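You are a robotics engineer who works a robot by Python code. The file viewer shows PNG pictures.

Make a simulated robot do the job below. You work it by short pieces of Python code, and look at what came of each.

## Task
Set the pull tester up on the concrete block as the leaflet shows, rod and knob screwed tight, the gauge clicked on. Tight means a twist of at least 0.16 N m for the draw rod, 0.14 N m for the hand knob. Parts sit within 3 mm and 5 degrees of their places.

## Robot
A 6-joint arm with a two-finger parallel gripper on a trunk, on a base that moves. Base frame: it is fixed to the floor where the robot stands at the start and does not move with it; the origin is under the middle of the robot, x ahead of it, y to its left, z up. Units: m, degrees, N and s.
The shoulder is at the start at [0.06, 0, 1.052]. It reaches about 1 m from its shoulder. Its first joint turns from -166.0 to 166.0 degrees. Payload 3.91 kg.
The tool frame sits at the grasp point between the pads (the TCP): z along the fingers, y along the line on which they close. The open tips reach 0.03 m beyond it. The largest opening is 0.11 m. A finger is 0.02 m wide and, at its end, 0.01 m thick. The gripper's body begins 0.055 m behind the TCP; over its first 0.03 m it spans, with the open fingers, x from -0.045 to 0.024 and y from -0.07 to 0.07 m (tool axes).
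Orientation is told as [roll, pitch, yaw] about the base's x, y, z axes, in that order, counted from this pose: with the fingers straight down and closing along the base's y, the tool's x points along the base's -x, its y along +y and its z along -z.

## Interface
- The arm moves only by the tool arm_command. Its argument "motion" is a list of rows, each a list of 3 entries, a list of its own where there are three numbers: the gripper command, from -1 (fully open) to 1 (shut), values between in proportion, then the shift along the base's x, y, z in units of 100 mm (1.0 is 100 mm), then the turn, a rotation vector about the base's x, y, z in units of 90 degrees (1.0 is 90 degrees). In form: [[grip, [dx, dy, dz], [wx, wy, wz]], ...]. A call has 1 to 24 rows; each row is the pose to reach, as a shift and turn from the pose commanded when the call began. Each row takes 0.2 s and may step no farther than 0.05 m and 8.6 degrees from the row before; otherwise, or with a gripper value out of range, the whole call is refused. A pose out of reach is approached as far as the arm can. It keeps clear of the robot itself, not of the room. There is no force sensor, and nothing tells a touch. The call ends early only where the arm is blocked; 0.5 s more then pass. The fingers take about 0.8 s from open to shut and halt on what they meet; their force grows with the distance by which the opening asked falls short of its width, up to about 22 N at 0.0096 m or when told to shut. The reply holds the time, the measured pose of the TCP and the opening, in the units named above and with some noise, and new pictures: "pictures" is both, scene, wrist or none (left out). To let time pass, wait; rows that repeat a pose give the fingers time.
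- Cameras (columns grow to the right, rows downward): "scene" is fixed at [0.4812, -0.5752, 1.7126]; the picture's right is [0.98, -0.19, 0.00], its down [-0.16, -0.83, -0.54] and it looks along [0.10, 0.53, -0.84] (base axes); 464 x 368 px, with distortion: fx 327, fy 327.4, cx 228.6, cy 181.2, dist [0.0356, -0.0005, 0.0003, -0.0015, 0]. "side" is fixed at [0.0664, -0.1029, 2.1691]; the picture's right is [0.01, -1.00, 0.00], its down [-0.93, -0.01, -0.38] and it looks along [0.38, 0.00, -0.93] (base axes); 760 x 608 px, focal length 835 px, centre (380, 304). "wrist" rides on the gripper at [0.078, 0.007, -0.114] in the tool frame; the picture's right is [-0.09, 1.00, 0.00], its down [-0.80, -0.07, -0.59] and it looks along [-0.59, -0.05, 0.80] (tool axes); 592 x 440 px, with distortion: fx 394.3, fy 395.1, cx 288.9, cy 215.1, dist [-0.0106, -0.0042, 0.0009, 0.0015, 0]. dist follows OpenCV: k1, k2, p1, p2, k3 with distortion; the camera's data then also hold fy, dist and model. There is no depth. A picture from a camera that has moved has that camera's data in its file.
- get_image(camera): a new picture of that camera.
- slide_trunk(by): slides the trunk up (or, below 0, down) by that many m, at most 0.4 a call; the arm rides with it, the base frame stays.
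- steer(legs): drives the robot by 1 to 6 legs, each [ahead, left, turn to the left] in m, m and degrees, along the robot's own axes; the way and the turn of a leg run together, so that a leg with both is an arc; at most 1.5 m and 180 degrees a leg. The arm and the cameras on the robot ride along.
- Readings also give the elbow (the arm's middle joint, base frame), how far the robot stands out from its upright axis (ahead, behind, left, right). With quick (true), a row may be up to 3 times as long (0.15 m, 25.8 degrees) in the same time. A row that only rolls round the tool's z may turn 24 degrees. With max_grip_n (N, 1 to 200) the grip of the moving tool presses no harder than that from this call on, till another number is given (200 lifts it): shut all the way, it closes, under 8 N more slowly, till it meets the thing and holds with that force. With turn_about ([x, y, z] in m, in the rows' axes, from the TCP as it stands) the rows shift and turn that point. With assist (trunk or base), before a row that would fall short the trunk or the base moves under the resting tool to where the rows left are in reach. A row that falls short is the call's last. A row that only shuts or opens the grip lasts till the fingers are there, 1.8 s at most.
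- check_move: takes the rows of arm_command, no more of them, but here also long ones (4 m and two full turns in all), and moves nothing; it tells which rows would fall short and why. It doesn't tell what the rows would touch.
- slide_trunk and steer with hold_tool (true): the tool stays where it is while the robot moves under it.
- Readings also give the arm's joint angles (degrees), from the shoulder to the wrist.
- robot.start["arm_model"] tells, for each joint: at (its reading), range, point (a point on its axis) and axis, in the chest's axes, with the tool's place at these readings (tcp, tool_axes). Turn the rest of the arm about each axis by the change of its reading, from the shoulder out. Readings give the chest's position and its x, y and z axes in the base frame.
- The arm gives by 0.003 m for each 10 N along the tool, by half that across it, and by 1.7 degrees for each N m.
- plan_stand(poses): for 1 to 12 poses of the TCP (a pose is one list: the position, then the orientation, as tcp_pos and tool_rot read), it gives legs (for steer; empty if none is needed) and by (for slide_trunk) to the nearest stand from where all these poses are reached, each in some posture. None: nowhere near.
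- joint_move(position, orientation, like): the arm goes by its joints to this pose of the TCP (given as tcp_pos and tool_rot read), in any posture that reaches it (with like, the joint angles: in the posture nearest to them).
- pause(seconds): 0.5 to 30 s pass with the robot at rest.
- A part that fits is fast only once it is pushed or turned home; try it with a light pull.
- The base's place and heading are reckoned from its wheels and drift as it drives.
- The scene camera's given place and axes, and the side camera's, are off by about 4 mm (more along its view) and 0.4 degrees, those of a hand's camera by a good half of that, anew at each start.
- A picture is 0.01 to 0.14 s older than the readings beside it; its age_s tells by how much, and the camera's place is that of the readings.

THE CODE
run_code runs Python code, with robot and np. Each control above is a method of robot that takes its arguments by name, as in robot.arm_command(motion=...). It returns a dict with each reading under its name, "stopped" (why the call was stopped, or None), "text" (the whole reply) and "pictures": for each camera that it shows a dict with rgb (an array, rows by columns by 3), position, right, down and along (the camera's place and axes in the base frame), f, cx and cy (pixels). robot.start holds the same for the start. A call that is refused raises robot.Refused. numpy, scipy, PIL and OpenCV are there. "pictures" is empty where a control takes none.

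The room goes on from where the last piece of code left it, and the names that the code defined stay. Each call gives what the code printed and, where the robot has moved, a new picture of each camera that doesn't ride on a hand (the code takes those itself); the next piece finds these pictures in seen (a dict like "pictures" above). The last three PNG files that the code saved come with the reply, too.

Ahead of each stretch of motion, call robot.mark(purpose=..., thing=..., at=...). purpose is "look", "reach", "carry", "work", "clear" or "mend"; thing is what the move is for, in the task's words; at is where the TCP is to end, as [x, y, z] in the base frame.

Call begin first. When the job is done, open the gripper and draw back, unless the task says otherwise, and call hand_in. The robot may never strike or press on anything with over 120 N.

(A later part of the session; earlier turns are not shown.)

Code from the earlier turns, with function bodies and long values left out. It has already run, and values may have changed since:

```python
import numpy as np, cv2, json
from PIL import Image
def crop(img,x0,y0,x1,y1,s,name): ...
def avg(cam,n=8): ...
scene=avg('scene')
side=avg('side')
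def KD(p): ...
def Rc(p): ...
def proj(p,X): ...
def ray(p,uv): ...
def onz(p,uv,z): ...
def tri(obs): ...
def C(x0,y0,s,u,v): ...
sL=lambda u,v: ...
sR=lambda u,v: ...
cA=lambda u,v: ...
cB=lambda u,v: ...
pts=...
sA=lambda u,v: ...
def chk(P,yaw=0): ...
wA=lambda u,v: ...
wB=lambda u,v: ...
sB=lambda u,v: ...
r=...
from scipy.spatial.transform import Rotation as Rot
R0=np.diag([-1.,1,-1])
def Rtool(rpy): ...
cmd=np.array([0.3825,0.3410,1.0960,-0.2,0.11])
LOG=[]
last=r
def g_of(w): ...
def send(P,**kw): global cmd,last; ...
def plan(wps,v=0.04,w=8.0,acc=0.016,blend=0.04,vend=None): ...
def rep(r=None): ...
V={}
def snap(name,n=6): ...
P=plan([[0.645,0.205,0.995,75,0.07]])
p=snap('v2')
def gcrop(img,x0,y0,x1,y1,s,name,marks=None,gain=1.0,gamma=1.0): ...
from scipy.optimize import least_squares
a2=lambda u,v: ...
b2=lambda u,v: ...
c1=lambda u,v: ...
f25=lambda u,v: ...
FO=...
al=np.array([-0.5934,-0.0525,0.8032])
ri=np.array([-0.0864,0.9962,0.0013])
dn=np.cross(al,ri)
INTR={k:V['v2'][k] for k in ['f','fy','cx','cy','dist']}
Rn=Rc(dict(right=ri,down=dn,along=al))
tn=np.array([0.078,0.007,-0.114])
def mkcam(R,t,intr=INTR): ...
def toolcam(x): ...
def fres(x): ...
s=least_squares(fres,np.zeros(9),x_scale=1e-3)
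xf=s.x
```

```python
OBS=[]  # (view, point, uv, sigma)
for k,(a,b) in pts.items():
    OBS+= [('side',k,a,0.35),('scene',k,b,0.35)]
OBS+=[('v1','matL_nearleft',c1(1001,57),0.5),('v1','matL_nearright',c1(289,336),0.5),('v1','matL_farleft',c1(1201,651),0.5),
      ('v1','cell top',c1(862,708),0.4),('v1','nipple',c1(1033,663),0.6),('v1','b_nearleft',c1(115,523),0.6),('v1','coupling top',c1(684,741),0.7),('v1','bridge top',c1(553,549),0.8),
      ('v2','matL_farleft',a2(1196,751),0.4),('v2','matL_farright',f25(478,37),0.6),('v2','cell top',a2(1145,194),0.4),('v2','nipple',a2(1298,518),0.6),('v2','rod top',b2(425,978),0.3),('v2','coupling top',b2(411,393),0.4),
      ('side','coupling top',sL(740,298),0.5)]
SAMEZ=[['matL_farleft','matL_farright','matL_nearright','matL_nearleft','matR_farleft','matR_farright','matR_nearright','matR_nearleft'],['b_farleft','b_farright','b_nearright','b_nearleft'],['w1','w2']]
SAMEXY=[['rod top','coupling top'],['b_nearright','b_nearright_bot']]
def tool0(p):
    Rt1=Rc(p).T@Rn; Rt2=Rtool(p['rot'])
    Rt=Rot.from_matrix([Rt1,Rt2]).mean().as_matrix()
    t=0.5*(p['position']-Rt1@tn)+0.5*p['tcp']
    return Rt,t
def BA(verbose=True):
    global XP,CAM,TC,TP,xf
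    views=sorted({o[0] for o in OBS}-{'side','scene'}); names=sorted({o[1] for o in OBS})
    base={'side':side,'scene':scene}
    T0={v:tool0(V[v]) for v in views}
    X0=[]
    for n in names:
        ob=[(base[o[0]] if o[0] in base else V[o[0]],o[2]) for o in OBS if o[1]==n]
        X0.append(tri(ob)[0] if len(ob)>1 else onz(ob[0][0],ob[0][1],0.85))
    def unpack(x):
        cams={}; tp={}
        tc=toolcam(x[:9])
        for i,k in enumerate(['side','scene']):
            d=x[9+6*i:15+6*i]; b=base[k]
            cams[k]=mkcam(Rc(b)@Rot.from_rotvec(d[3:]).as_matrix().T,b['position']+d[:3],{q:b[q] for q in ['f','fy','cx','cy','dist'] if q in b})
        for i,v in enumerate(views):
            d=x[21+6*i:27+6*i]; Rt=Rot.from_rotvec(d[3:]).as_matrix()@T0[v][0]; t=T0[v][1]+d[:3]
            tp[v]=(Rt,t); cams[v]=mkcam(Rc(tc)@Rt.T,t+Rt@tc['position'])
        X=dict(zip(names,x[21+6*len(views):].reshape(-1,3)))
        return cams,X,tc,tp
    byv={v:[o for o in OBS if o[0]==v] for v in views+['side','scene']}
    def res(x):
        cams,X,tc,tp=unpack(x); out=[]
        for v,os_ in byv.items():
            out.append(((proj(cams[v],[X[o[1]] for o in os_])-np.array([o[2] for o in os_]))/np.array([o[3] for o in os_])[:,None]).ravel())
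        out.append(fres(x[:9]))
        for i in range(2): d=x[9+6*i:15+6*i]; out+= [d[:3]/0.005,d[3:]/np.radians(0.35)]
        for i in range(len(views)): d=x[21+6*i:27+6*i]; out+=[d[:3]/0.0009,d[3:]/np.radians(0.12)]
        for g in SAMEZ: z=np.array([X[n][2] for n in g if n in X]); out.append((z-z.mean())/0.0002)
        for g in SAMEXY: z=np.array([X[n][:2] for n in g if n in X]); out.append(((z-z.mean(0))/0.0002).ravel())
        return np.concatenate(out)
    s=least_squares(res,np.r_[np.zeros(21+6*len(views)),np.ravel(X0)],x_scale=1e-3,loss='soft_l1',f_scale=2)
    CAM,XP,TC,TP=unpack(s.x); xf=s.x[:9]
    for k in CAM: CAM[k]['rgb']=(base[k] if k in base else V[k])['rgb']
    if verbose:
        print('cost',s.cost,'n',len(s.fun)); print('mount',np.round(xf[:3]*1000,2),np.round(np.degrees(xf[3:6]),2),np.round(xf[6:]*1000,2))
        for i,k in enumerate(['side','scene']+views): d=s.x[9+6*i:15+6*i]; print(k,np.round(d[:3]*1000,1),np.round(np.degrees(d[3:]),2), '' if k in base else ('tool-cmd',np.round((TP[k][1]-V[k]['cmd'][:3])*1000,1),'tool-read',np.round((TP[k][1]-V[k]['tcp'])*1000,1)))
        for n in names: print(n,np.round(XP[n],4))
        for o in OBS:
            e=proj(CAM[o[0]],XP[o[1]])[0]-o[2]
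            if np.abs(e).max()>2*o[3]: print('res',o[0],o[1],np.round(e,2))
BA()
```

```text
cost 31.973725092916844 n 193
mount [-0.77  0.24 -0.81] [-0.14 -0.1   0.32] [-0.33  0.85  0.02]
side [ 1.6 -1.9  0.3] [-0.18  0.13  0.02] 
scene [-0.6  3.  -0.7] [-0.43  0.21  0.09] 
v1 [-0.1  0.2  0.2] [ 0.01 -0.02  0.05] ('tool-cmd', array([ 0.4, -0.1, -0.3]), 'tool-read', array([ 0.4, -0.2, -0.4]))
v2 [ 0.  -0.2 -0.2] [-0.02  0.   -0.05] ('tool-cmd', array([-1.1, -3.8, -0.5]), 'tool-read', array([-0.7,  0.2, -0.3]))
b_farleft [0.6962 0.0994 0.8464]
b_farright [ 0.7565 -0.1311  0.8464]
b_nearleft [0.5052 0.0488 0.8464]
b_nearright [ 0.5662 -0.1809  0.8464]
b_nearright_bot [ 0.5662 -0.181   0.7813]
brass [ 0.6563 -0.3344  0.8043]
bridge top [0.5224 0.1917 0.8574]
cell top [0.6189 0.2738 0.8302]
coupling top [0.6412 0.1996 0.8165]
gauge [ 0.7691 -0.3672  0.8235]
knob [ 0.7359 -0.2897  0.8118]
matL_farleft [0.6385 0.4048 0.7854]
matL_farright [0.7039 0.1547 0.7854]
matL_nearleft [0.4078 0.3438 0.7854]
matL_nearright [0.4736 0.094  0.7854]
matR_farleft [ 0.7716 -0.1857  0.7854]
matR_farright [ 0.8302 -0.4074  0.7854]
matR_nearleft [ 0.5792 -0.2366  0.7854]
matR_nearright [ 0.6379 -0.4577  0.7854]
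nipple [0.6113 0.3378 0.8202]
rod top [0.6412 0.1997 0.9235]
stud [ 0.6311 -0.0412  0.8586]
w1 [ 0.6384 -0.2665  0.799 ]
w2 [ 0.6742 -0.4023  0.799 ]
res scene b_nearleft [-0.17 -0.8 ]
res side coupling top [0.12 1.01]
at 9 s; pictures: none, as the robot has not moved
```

```python
robot.mark(purpose='reach',thing='draw rod',at=[0.641,0.200,0.889])
P=plan([[0.6423,0.2035,0.96,92,0.05],[0.6423,0.2035,0.889,125,0.036]],v=0.025); print(len(P))
send(P); rep()
p=snap('v3'); gcrop(p['rgb'],0,0,592,300,2.5,'a.png',gamma=0.8); gcrop(p['rgb'],210,50,370,270,6,'b.png',gamma=0.8)
```

```text
7
t 10.7 tcp [0.6401, 0.2017, 0.8892] rot [-0.1, -0.3, 125.1] w 0.0411 err mm [-2.2 -1.8  0.2] dyaw 0.10 q [-34.4, 49.7, 0.0, 80.9, 0.4, 49.4, -91.1] chest [0.1022, -0.0482, 1.0524]
v3 cam in tool [ 0.0773  0.0075 -0.1141] [-0.5915 -0.0484  0.8049] [-0.0857  0.9963 -0.003 ]
at 11 s; pictures: scene, side, a.png, b.png
```

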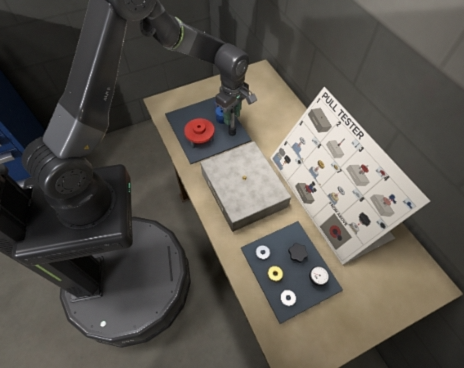

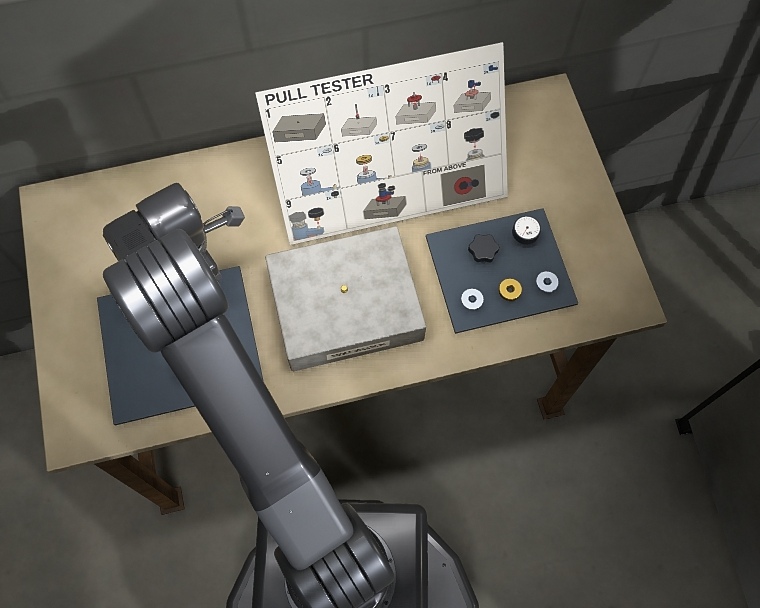

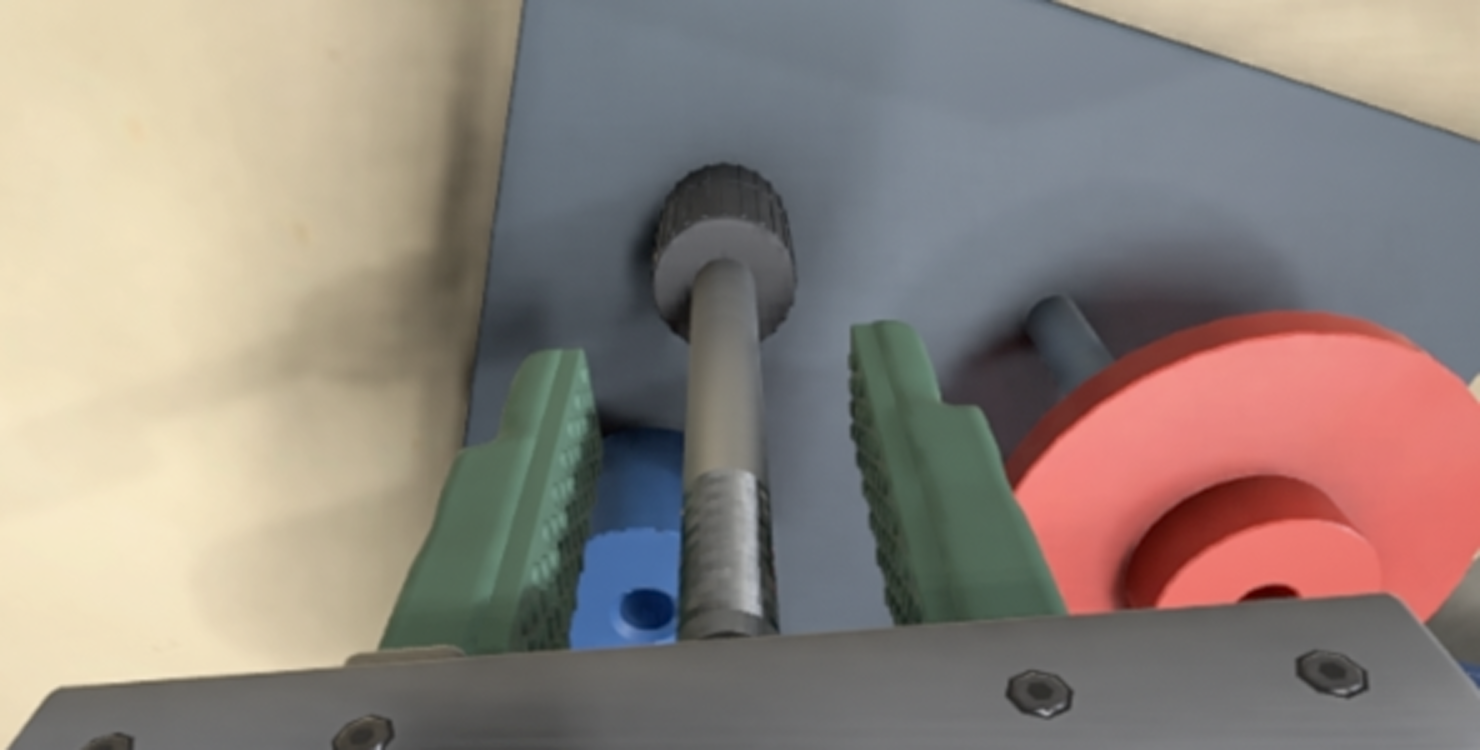

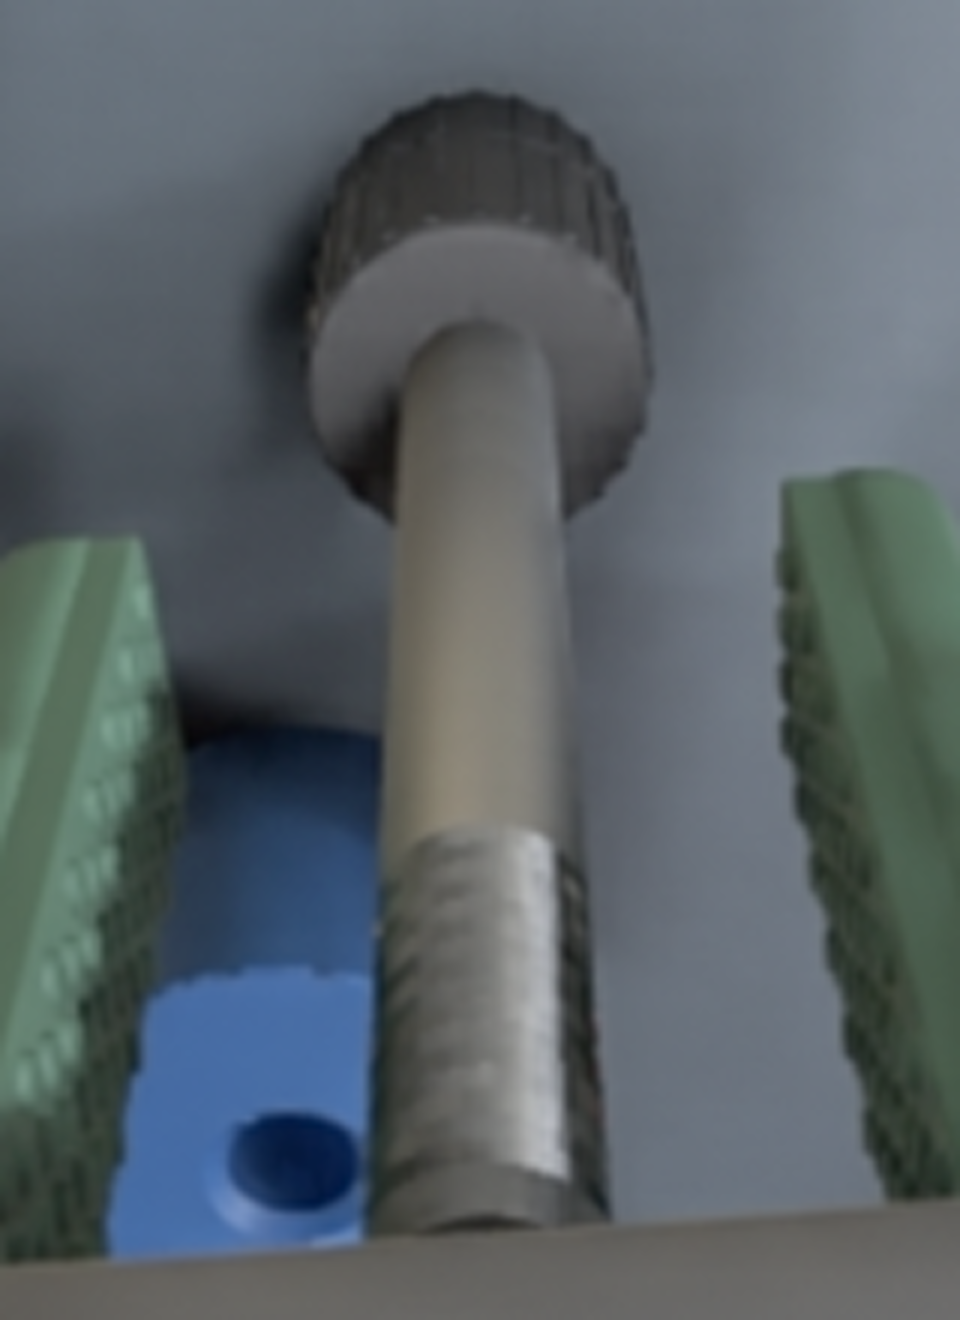

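```python
from scipy.ndimage import map_coordinates, gaussian_filter1d
def circ(c,r,ang): 
    a=np.radians(ang); return np.c_[c[0]+r*np.cos(a),c[1]+r*np.sin(a),np.full(len(a),c[2])]
def edges(img,uv,nrm,rng=2.5,pol=0):
    t=np.arange(-rng-1,rng+1.01,0.1); im=img.astype(float); out=[];st=[]
    for p,n in zip(uv,nrm):
        tg=np.array([-n[1],n[0]]); pr=0
        for k in (-0.6,0,0.6):
            q=p+t[:,None]*n+k*tg
            pr=pr+np.stack([map_coordinates(im[...,c],[q[:,1],q[:,0]],order=1,mode='nearest') for c in range(3)],1)/3
        d=gaussian_filter1d(pr,6,axis=0,order=1,mode='nearest')*10
        g=np.linalg.norm(d,axis=1)
        if pol: g=g*(np.sign(d.sum(1))==pol)
        g[np.abs(t)>rng]=0; i=g.argmax(); out.append(p+t[i]*n); st.append(g[i] if abs(t[i])<rng-0.15 else 0)
    return np.array(out),np.array(st)
def fitcircle(cam,c,r,ang=None,rng=2.5,pol=0,fixr=False,iters=3,minst=2.0,show=None):
    "horizontal circle (in cam's frame of reference) at height c[2]; fixr: r known, height free"
    ang=np.arange(0,360,4.) if ang is None else np.array(ang,float)
    c=np.array(c,float)
    for it in range(iters):
        uv=proj(cam,circ(c,r,ang)); tg=proj(cam,circ(c,r,ang+0.5))-uv; n=np.c_[tg[:,1],-tg[:,0]]; n/=np.linalg.norm(n,axis=1)[:,None]
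        n*=np.sign(((uv-proj(cam,c))*n).sum(1))[:,None]
        e,st=edges(cam['rgb'],uv,n,rng if it<1 else min(rng,1.8),pol); ok=(st>minst)&(uv[:,1]>1)&(uv[:,0]>1)&(uv[:,0]<cam['rgb'].shape[1]-2)
        def rs(x):
            cc=np.array([x[0],x[1],x[2] if fixr else c[2]]); rr=r if fixr else x[2]
            return ((proj(cam,circ(cc,rr,ang[ok]))-e[ok])*n[ok]).sum(1)
        s=least_squares(rs,[c[0],c[1],c[2] if fixr else r],x_scale=1e-3,loss='cauchy',f_scale=0.3)
        c=np.array([s.x[0],s.x[1],s.x[2] if fixr else c[2]]); r=r if fixr else s.x[2]
    return dict(c=c,r=r,uv=proj(cam,c)[0],med=np.median(np.abs(s.fun)),n=int(ok.sum()),e=e[ok],m=proj(cam,circ(c,r,ang)))
def pf(n,f): print(n,'c',np.round(f['c'],5),'r %.5f'%f['r'],'uv',np.round(f['uv'],2),'med %.2f'%f['med'],f['n'])
def setobs(v,n,uv,s):
    global OBS
    OBS=[o for o in OBS if not(o[0]==v and o[1]==n)]+[(v,n,tuple(uv),s)]
def campred(v):
    Rt,t=tool0(V[v]); c=mkcam(Rc(TC)@Rt.T,t+Rt@TC['position']); c['rgb']=V[v]['rgb']; return c
def arc(mid,half,step=4): return mid+np.arange(-half,half+.1,step)
f=fitcircle(CAM['v2'],XP['rod top'],0.0047); pf('rodtop v2',f); setobs('v2','rod top',f['uv'],0.2); m2=[f['e']]
f=fitcircle(CAM['v2'],XP['coupling top'],0.0148,ang=arc(255,140)); pf('coup v2',f); setobs('v2','coupling top',f['uv'],0.3); m2.append(f['e'])
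f=fitcircle(CAM['v2'],XP['cell top'],0.0235,ang=np.r_[arc(255,50),arc(20,70)]); pf('cell v2',f); m2.append(f['e'])
c3=campred('v3'); b3=lambda u,v:C(210,50,6,u,v)
f=fitcircle(c3,onz(c3,b3(478,380),0.8165),0.0148,ang=arc(305,135)); pf('coup v3',f); setobs('v3','coupling top',f['uv'],0.3); m3=[f['e']]
f=fitcircle(c3,onz(c3,b3(283,1178),0.8302),0.0085,rng=3); pf('cell hole v3',f); m3.append(f['e'])
gcrop(V['v2']['rgb'],250,15,400,180,7,'a.png',m2,gamma=0.7); gcrop(V['v3']['rgb'],210,50,370,270,6,'b.png',m3,gamma=0.7)
```

```text
rodtop v2 c [0.64126 0.19988 0.92352] r 0.00471 uv [292.05 112.62] med 0.10 90
coup v2 c [0.64131 0.19986 0.81645] r 0.01350 uv [290.68  54.27] med 0.11 64
cell v2 c [0.61888 0.27413 0.83017] r 0.02498 uv [350.54 142.3 ] med 0.11 62
coup v3 c [0.6389  0.20118 0.8165 ] r 0.01413 uv [289.61 114.83] med 0.26 67
cell hole v3 c [0.618   0.27524 0.8302 ] r 0.00826 uv [257.46 246.01] med 0.30 73
at 11 s; pictures: a.png, b.png
```

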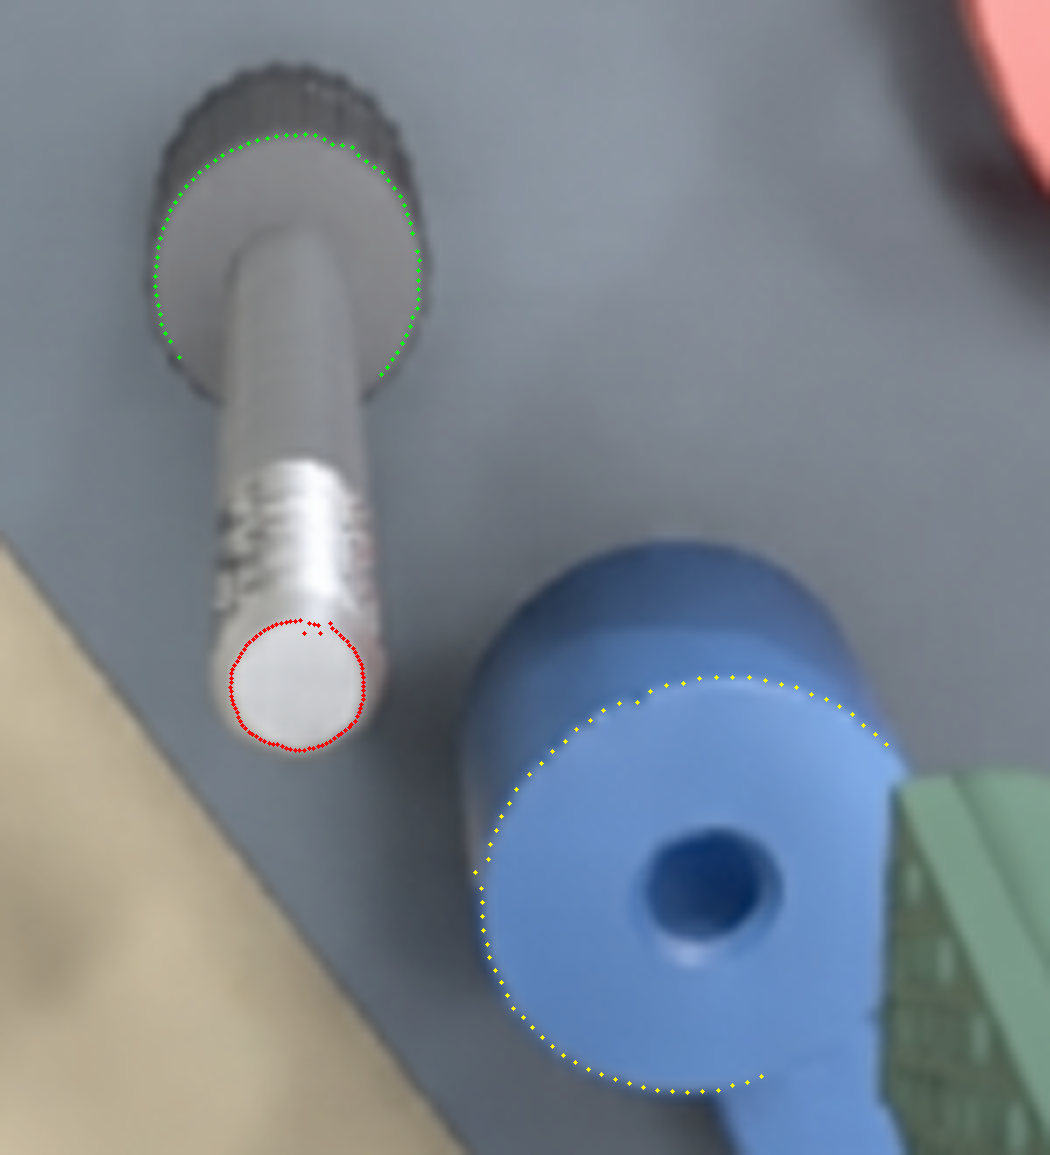

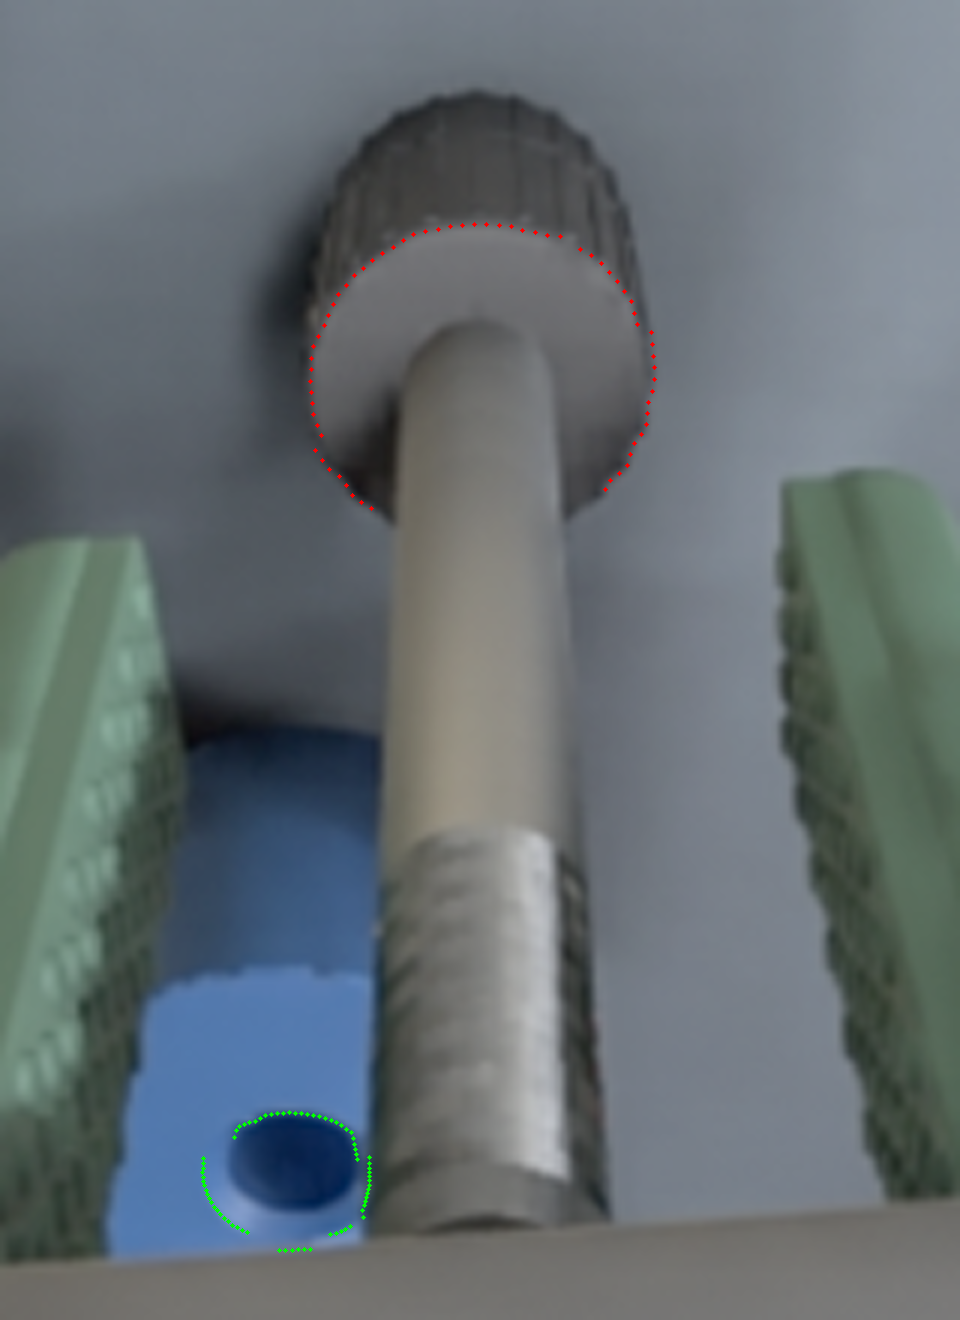

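```python
f=fitcircle(c3,[0.6389,0.2012,0.8165],0.0137,ang=arc(305,80),pol=-1,rng=1.5); pf('coup v3',f); 
setobs('v3','coupling top',(289.5,114.3),0.4); setobs('v3','cell top',(257.6,246.0),0.5)
setobs('v2','cell top',(350.54,142.3),0.25)
f=fitcircle(c3,XP['bridge top'],0.022,ang=arc(355,60),rng=6); pf('hub v3',f); m3=[f['e'],f['m']]
f=fitcircle(c3,[0.5224,0.1917,0.843],0.051,ang=arc(350,50,2),rng=8); pf('plate v3',f); m3+=[f['e'],f['m']]
gcrop(V['v3']['rgb'],380,100,592,270,6,'a.png',m3,gamma=0.7)
BA()
for v in ['v2','v3']:
    Rt,t=TP[v]; print(v,np.round(Rt.T@(XP['coupling top']-t)*1000,2),np.round(Rt.T@(XP['rod top']-t)*1000,2))
def tcam(v): 
    c=dict(TC); c['rgb']=V[v]['rgb']; return c
c=tcam('v3')
for uv,z in [(b3(478,225),0.0727),(b3(478,320),0.0727),(b3(487,825),-0.004),(b3(488,1160),-0.031),(b3(490,1213),-0.0343)]: print(np.round(onz(c,uv,z)*1000,2))
```

```text
coup v3 c [0.63857 0.20138 0.8165 ] r 0.01446 uv [289.99 115.49] med 0.20 38
hub v3 c [0.52235 0.1911  0.85743] r 0.02190 uv [505.75 243.54] med 0.09 24
plate v3 c [0.52461 0.19034 0.843  ] r 0.05020 uv [491.56 222.57] med 0.09 37
cost 34.40660890261945 n 203
mount [-0.48  0.38 -0.86] [-0.1  -0.18  0.33] [-0.31  0.9   0.01]
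side [ 2.2 -1.7 -0.8] [-0.16  0.13  0.01] 
scene [-1.   4.3 -1.1] [-0.42  0.21  0.08] 
v1 [-0.1  0.2  0.4] [-0.   -0.03  0.04] ('tool-cmd', array([ 0.3, -0. , -0.2]), 'tool-read', array([ 0.3, -0.1, -0.3]))
v2 [-0.5 -0.  -0.2] [-0.01  0.01 -0.1 ] ('tool-cmd', array([-1.6, -3.6, -0.5]), 'tool-read', array([-1.2,  0.4, -0.3]))
v3 [ 0.5 -0.3 -0.1] [ 0.   -0.02  0.05] ('tool-cmd', array([-2.2, -2.2,  0. ]), 'tool-read', array([-0. , -0.4, -0.2]))
b_farleft [0.6957 0.0995 0.8478]
b_farright [ 0.7558 -0.1305  0.8478]
b_nearleft [0.5051 0.0491 0.8478]
b_nearright [ 0.5659 -0.1802  0.8478]
b_nearright_bot [ 0.5658 -0.1802  0.7828]
brass [ 0.6558 -0.3334  0.8057]
bridge top [0.5222 0.1918 0.8587]
cell top [0.6186 0.2739 0.8315]
coupling top [0.6405 0.1994 0.82  ]
gauge [ 0.7683 -0.3662  0.8249]
knob [ 0.7352 -0.2888  0.8132]
matL_farleft [0.6382 0.4044 0.7869]
matL_farright [0.7032 0.1549 0.7868]
matL_nearleft [0.4079 0.3437 0.7868]
matL_nearright [0.4735 0.0942 0.7868]
matR_farleft [ 0.7708 -0.185   0.7868]
matR_farright [ 0.8293 -0.4063  0.7868]
matR_nearleft [ 0.5788 -0.2358  0.7868]
matR_nearright [ 0.6373 -0.4565  0.7868]
nipple [0.6111 0.3376 0.8215]
rod top [0.6406 0.1995 0.9252]
stud [ 0.6306 -0.0408  0.86  ]
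w1 [ 0.6379 -0.2656  0.8004]
w2 [ 0.6736 -0.4011  0.8004]
res scene b_nearleft [-0.16 -0.81]
res v1 coupling top [-0.01  1.49]
v2 [  2.72   1.99 174.5 ] [ 2.62  2.13 69.31]
v3 [ 2.09  0.71 68.95] [  1.64   0.65 -36.23]
[14.1   1.79 72.7 ]
[ 6.32  1.08 72.7 ]
[ 6.64  1.52 -4.  ]
[  5.48   1.34 -31.  ]
[  5.14   1.39 -34.3 ]
at 11 s; pictures: a.png
```

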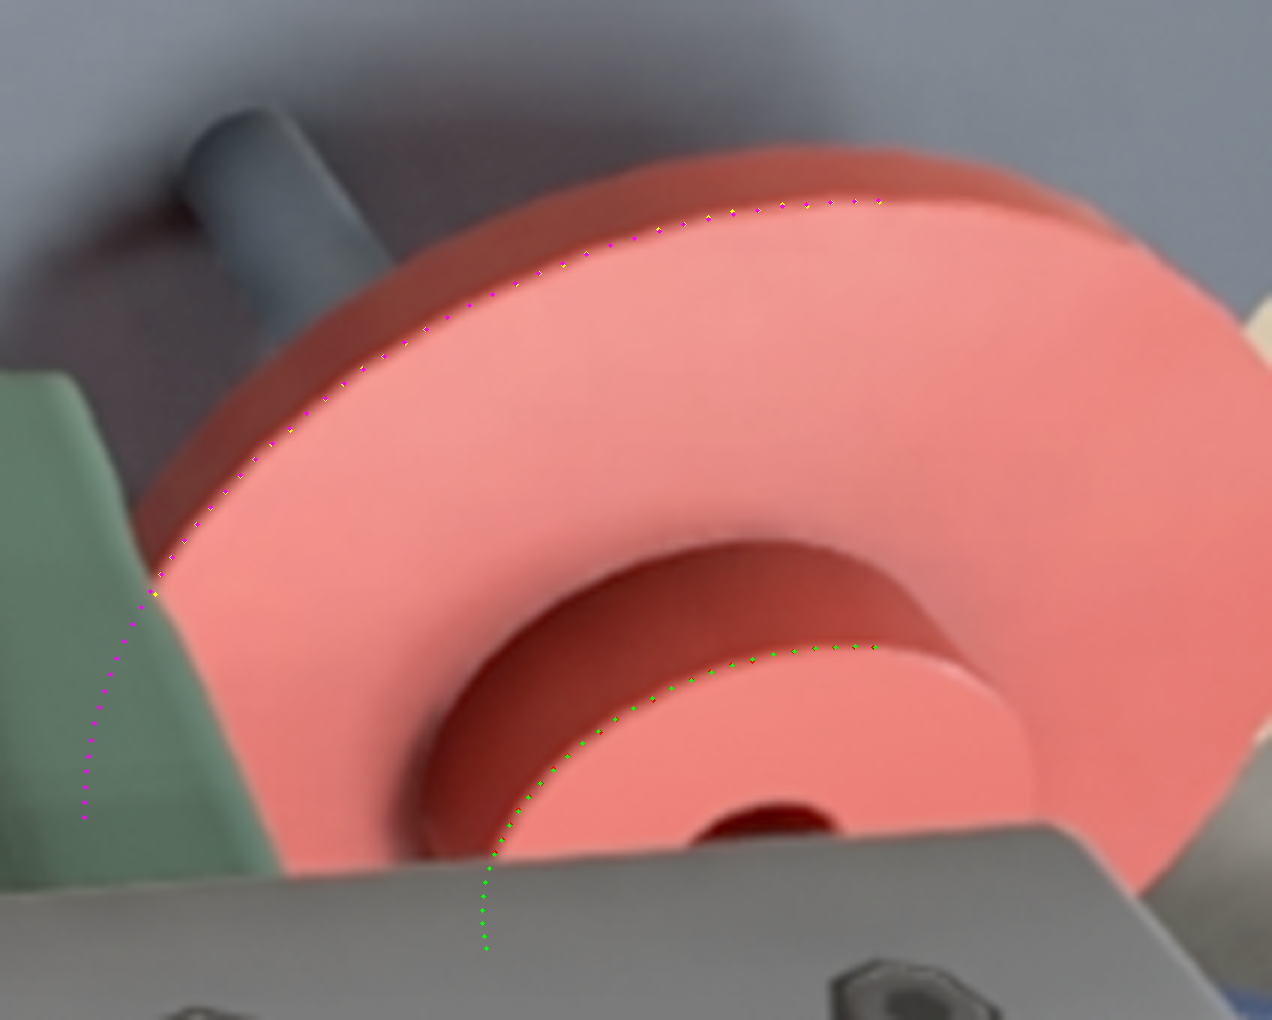

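```python
Rt,t=TP['v3']; d=Rt@np.array([0.001,0.0009,0]); print(d)
q=cmd.copy(); q[:2]+=d[:2]; q[4]=0.024; q2=q.copy(); q2[4]=0
robot.mark(purpose='reach',thing='draw rod',at=[0.6405,0.1995,0.889])
send([q,q2]); rep()
p=snap('v4'); gcrop(p['rgb'],210,50,370,270,6,'b.png',gamma=0.8)
```

```text
[-1.59673933e-04 -1.33584843e-03 -3.63526648e-06]
t 11.4 tcp [0.6401, 0.2, 0.8896] rot [0.0, 0.1, 125.3] w 0.0119 err mm [-2.  -2.2  0.6] dyaw 0.30 q [-34.5, 49.7, 0.0, 81.2, -0.1, 48.9, -90.7] chest [0.1022, -0.0482, 1.0524]
v4 cam in tool [ 0.0778  0.0053 -0.1128] [-0.5909 -0.0546  0.805 ] [-0.0896  0.9959  0.0017]
at 11 s; pictures: scene, side, b.png
```

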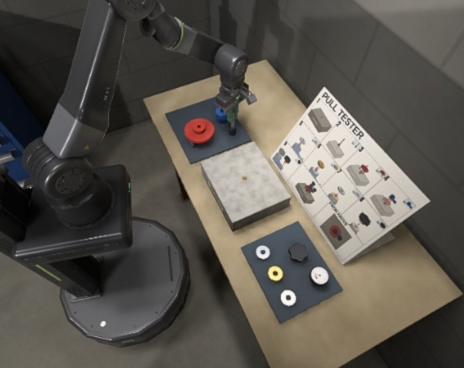

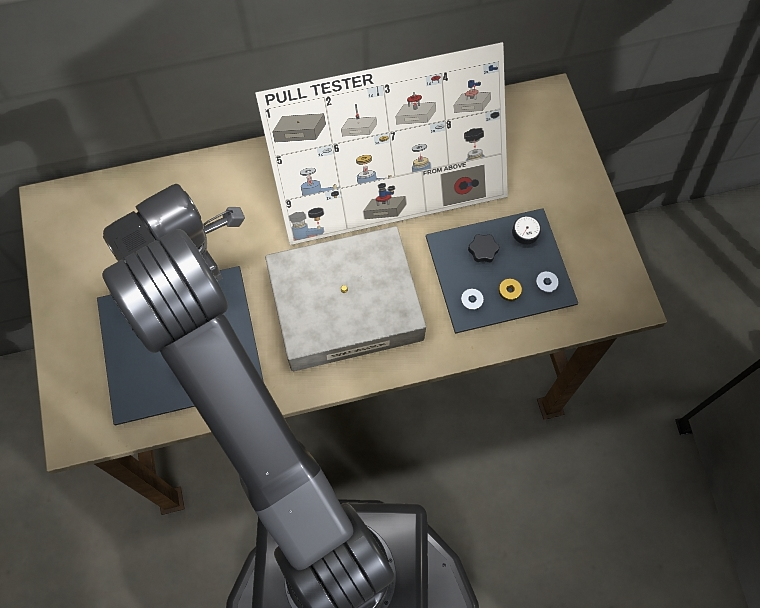

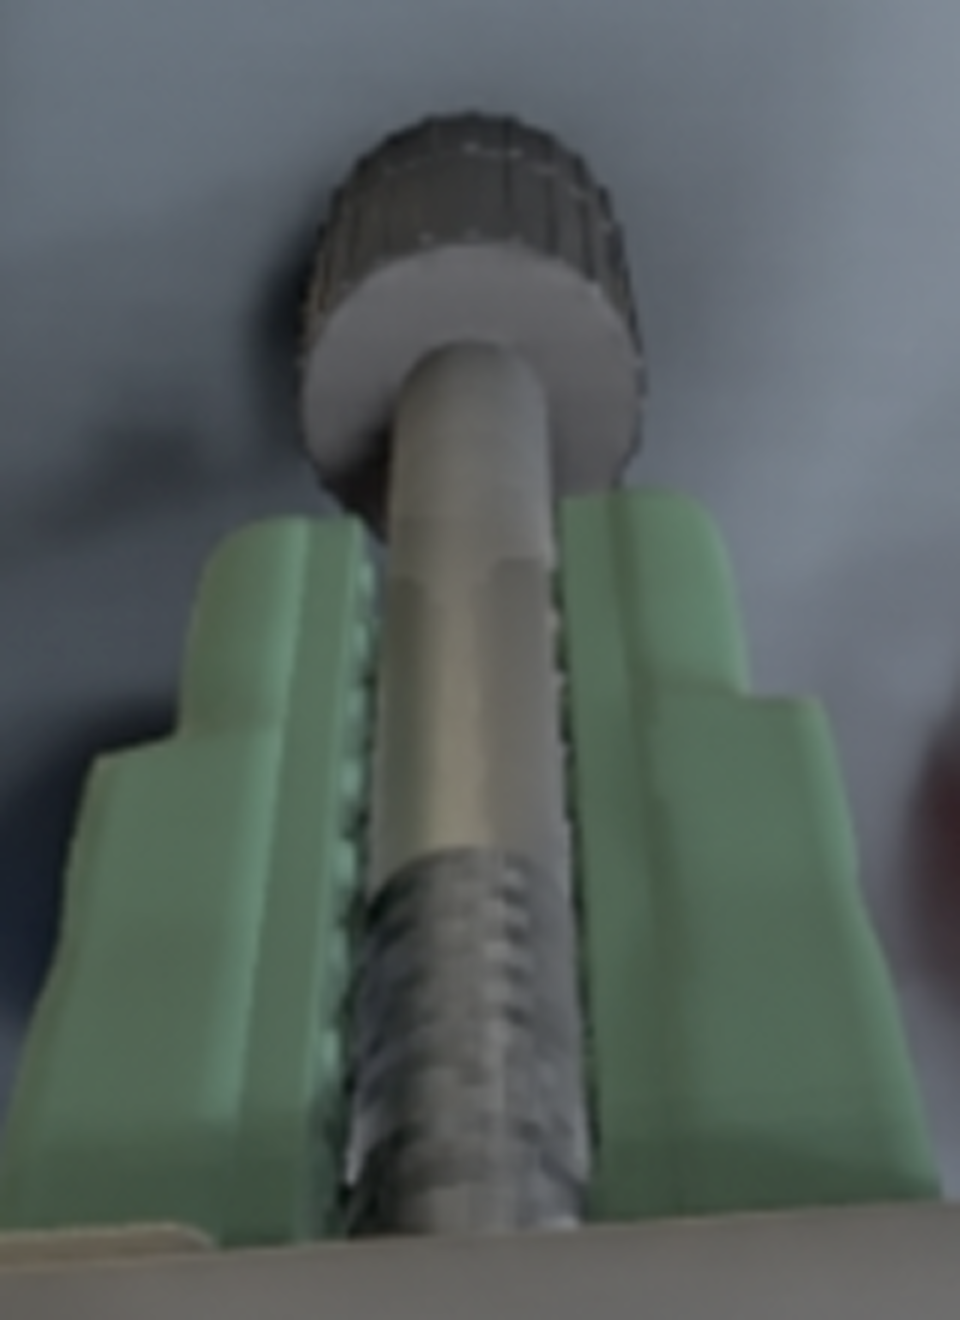

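```python
robot.mark(purpose='carry',thing='draw rod',at=[0.6306,-0.0408,1.022])
P=plan([[cmd[0],cmd[1],1.022,133,0],[0.6327,-0.0386,1.022,165,0]],v=0.035,blend=0.09); print(len(P))
send(P); rep()
p=snap('v5'); gcrop(p['rgb'],0,0,592,300,2.5,'a.png',gamma=0.8); gcrop(p['rgb'],230,10,350,160,8,'b.png',gamma=0.8)
```

```text
12
t 14.9 tcp [0.6322, -0.0385, 1.0217] rot [0.0, -0.1, 164.9] w 0.012 err mm [-0.5  0.1 -0.3] dyaw -0.10 q [-9.4, 30.6, 0.0, 88.7, 0.0, 60.7, -155.7] chest [0.101, -0.0496, 1.0515]
v5 cam in tool [ 0.0763  0.0056 -0.1142] [-0.5924 -0.0482  0.8042] [-0.0839  0.9965 -0.0021]
at 15 s; pictures: scene, side, a.png, b.png
```

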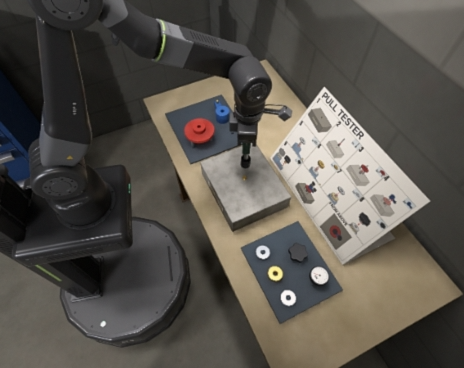

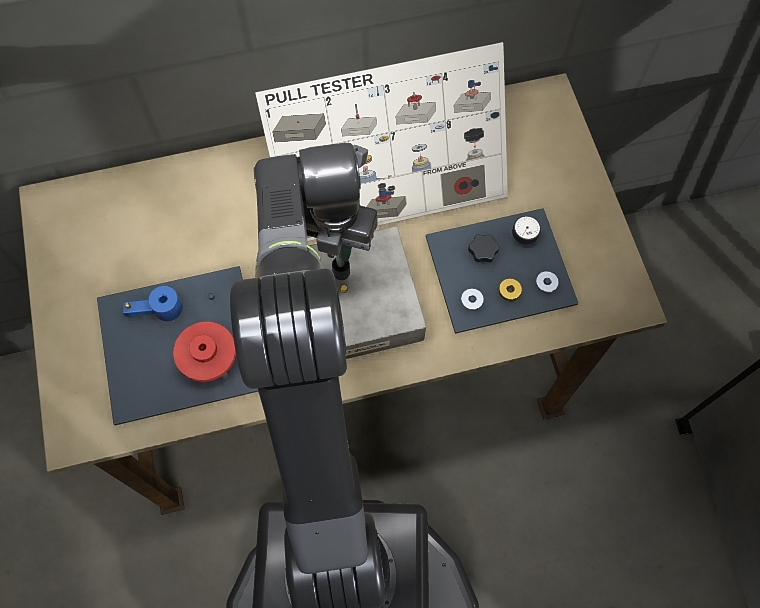

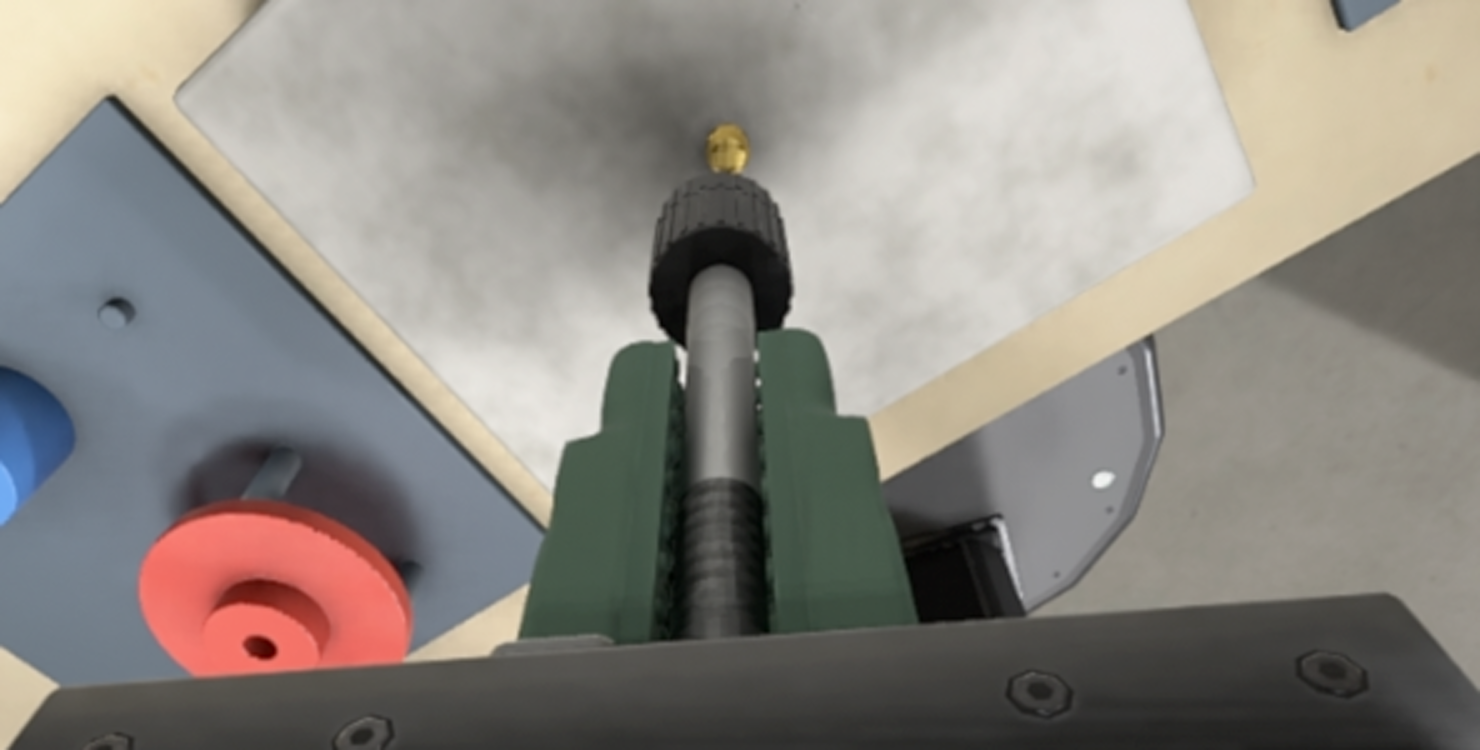

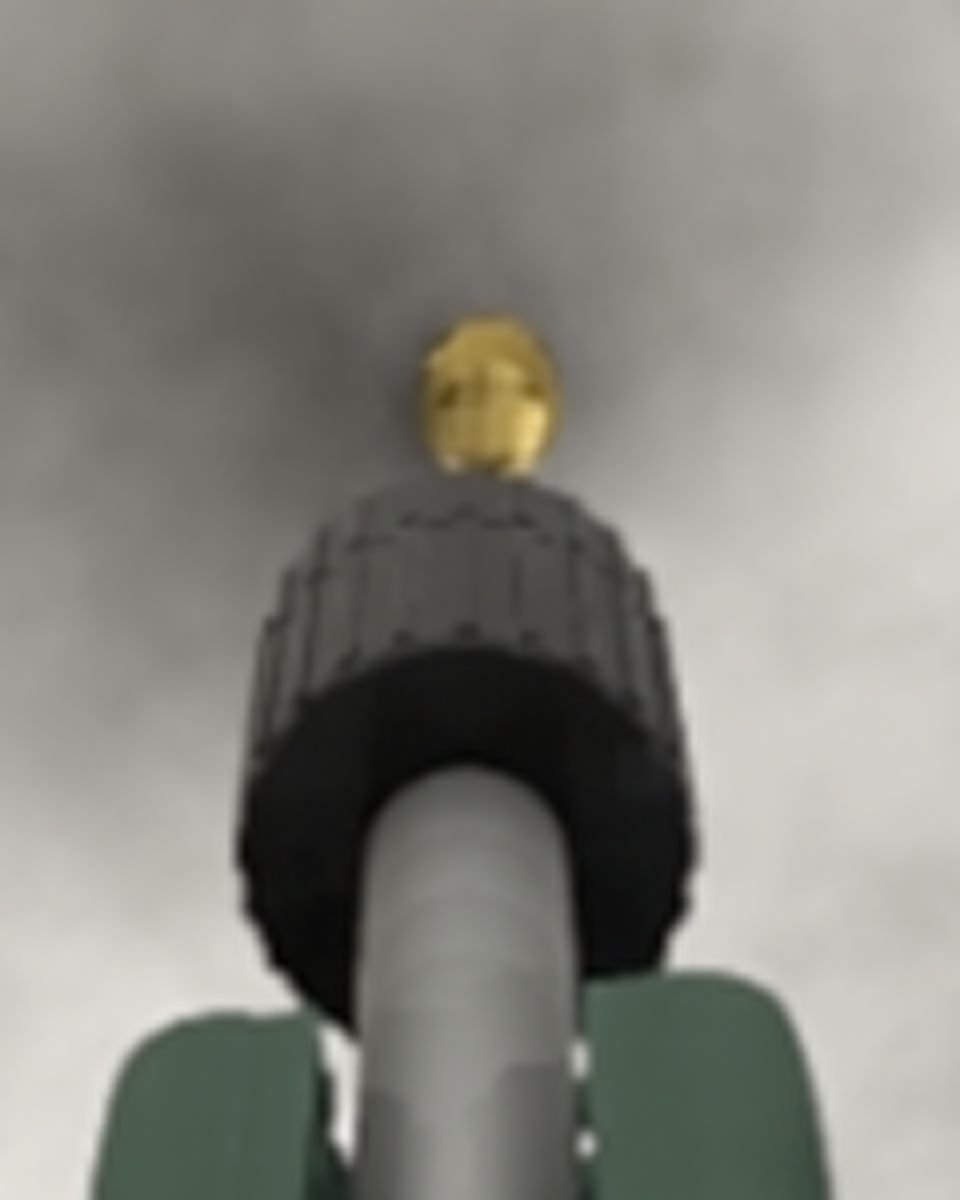

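```python
s5=avg('side'); sc5=avg('scene')
gcrop(V['v5']['rgb'],0,0,200,280,5,'a.png',gamma=0.8)
gcrop(V['v5']['rgb'],470,0,592,100,8,'b.png',gamma=1.2)
A=np.hstack([cv2.resize(s5['rgb'][240:305,315:375],None,fx=12,fy=12,interpolation=cv2.INTER_CUBIC),cv2.resize(s5['rgb'][265:330,180:240],None,fx=12,fy=12,interpolation=cv2.INTER_CUBIC)]); Image.fromarray(A).save('c.png')
```

```text
at 15 s; pictures: a.png, b.png, c.png
```

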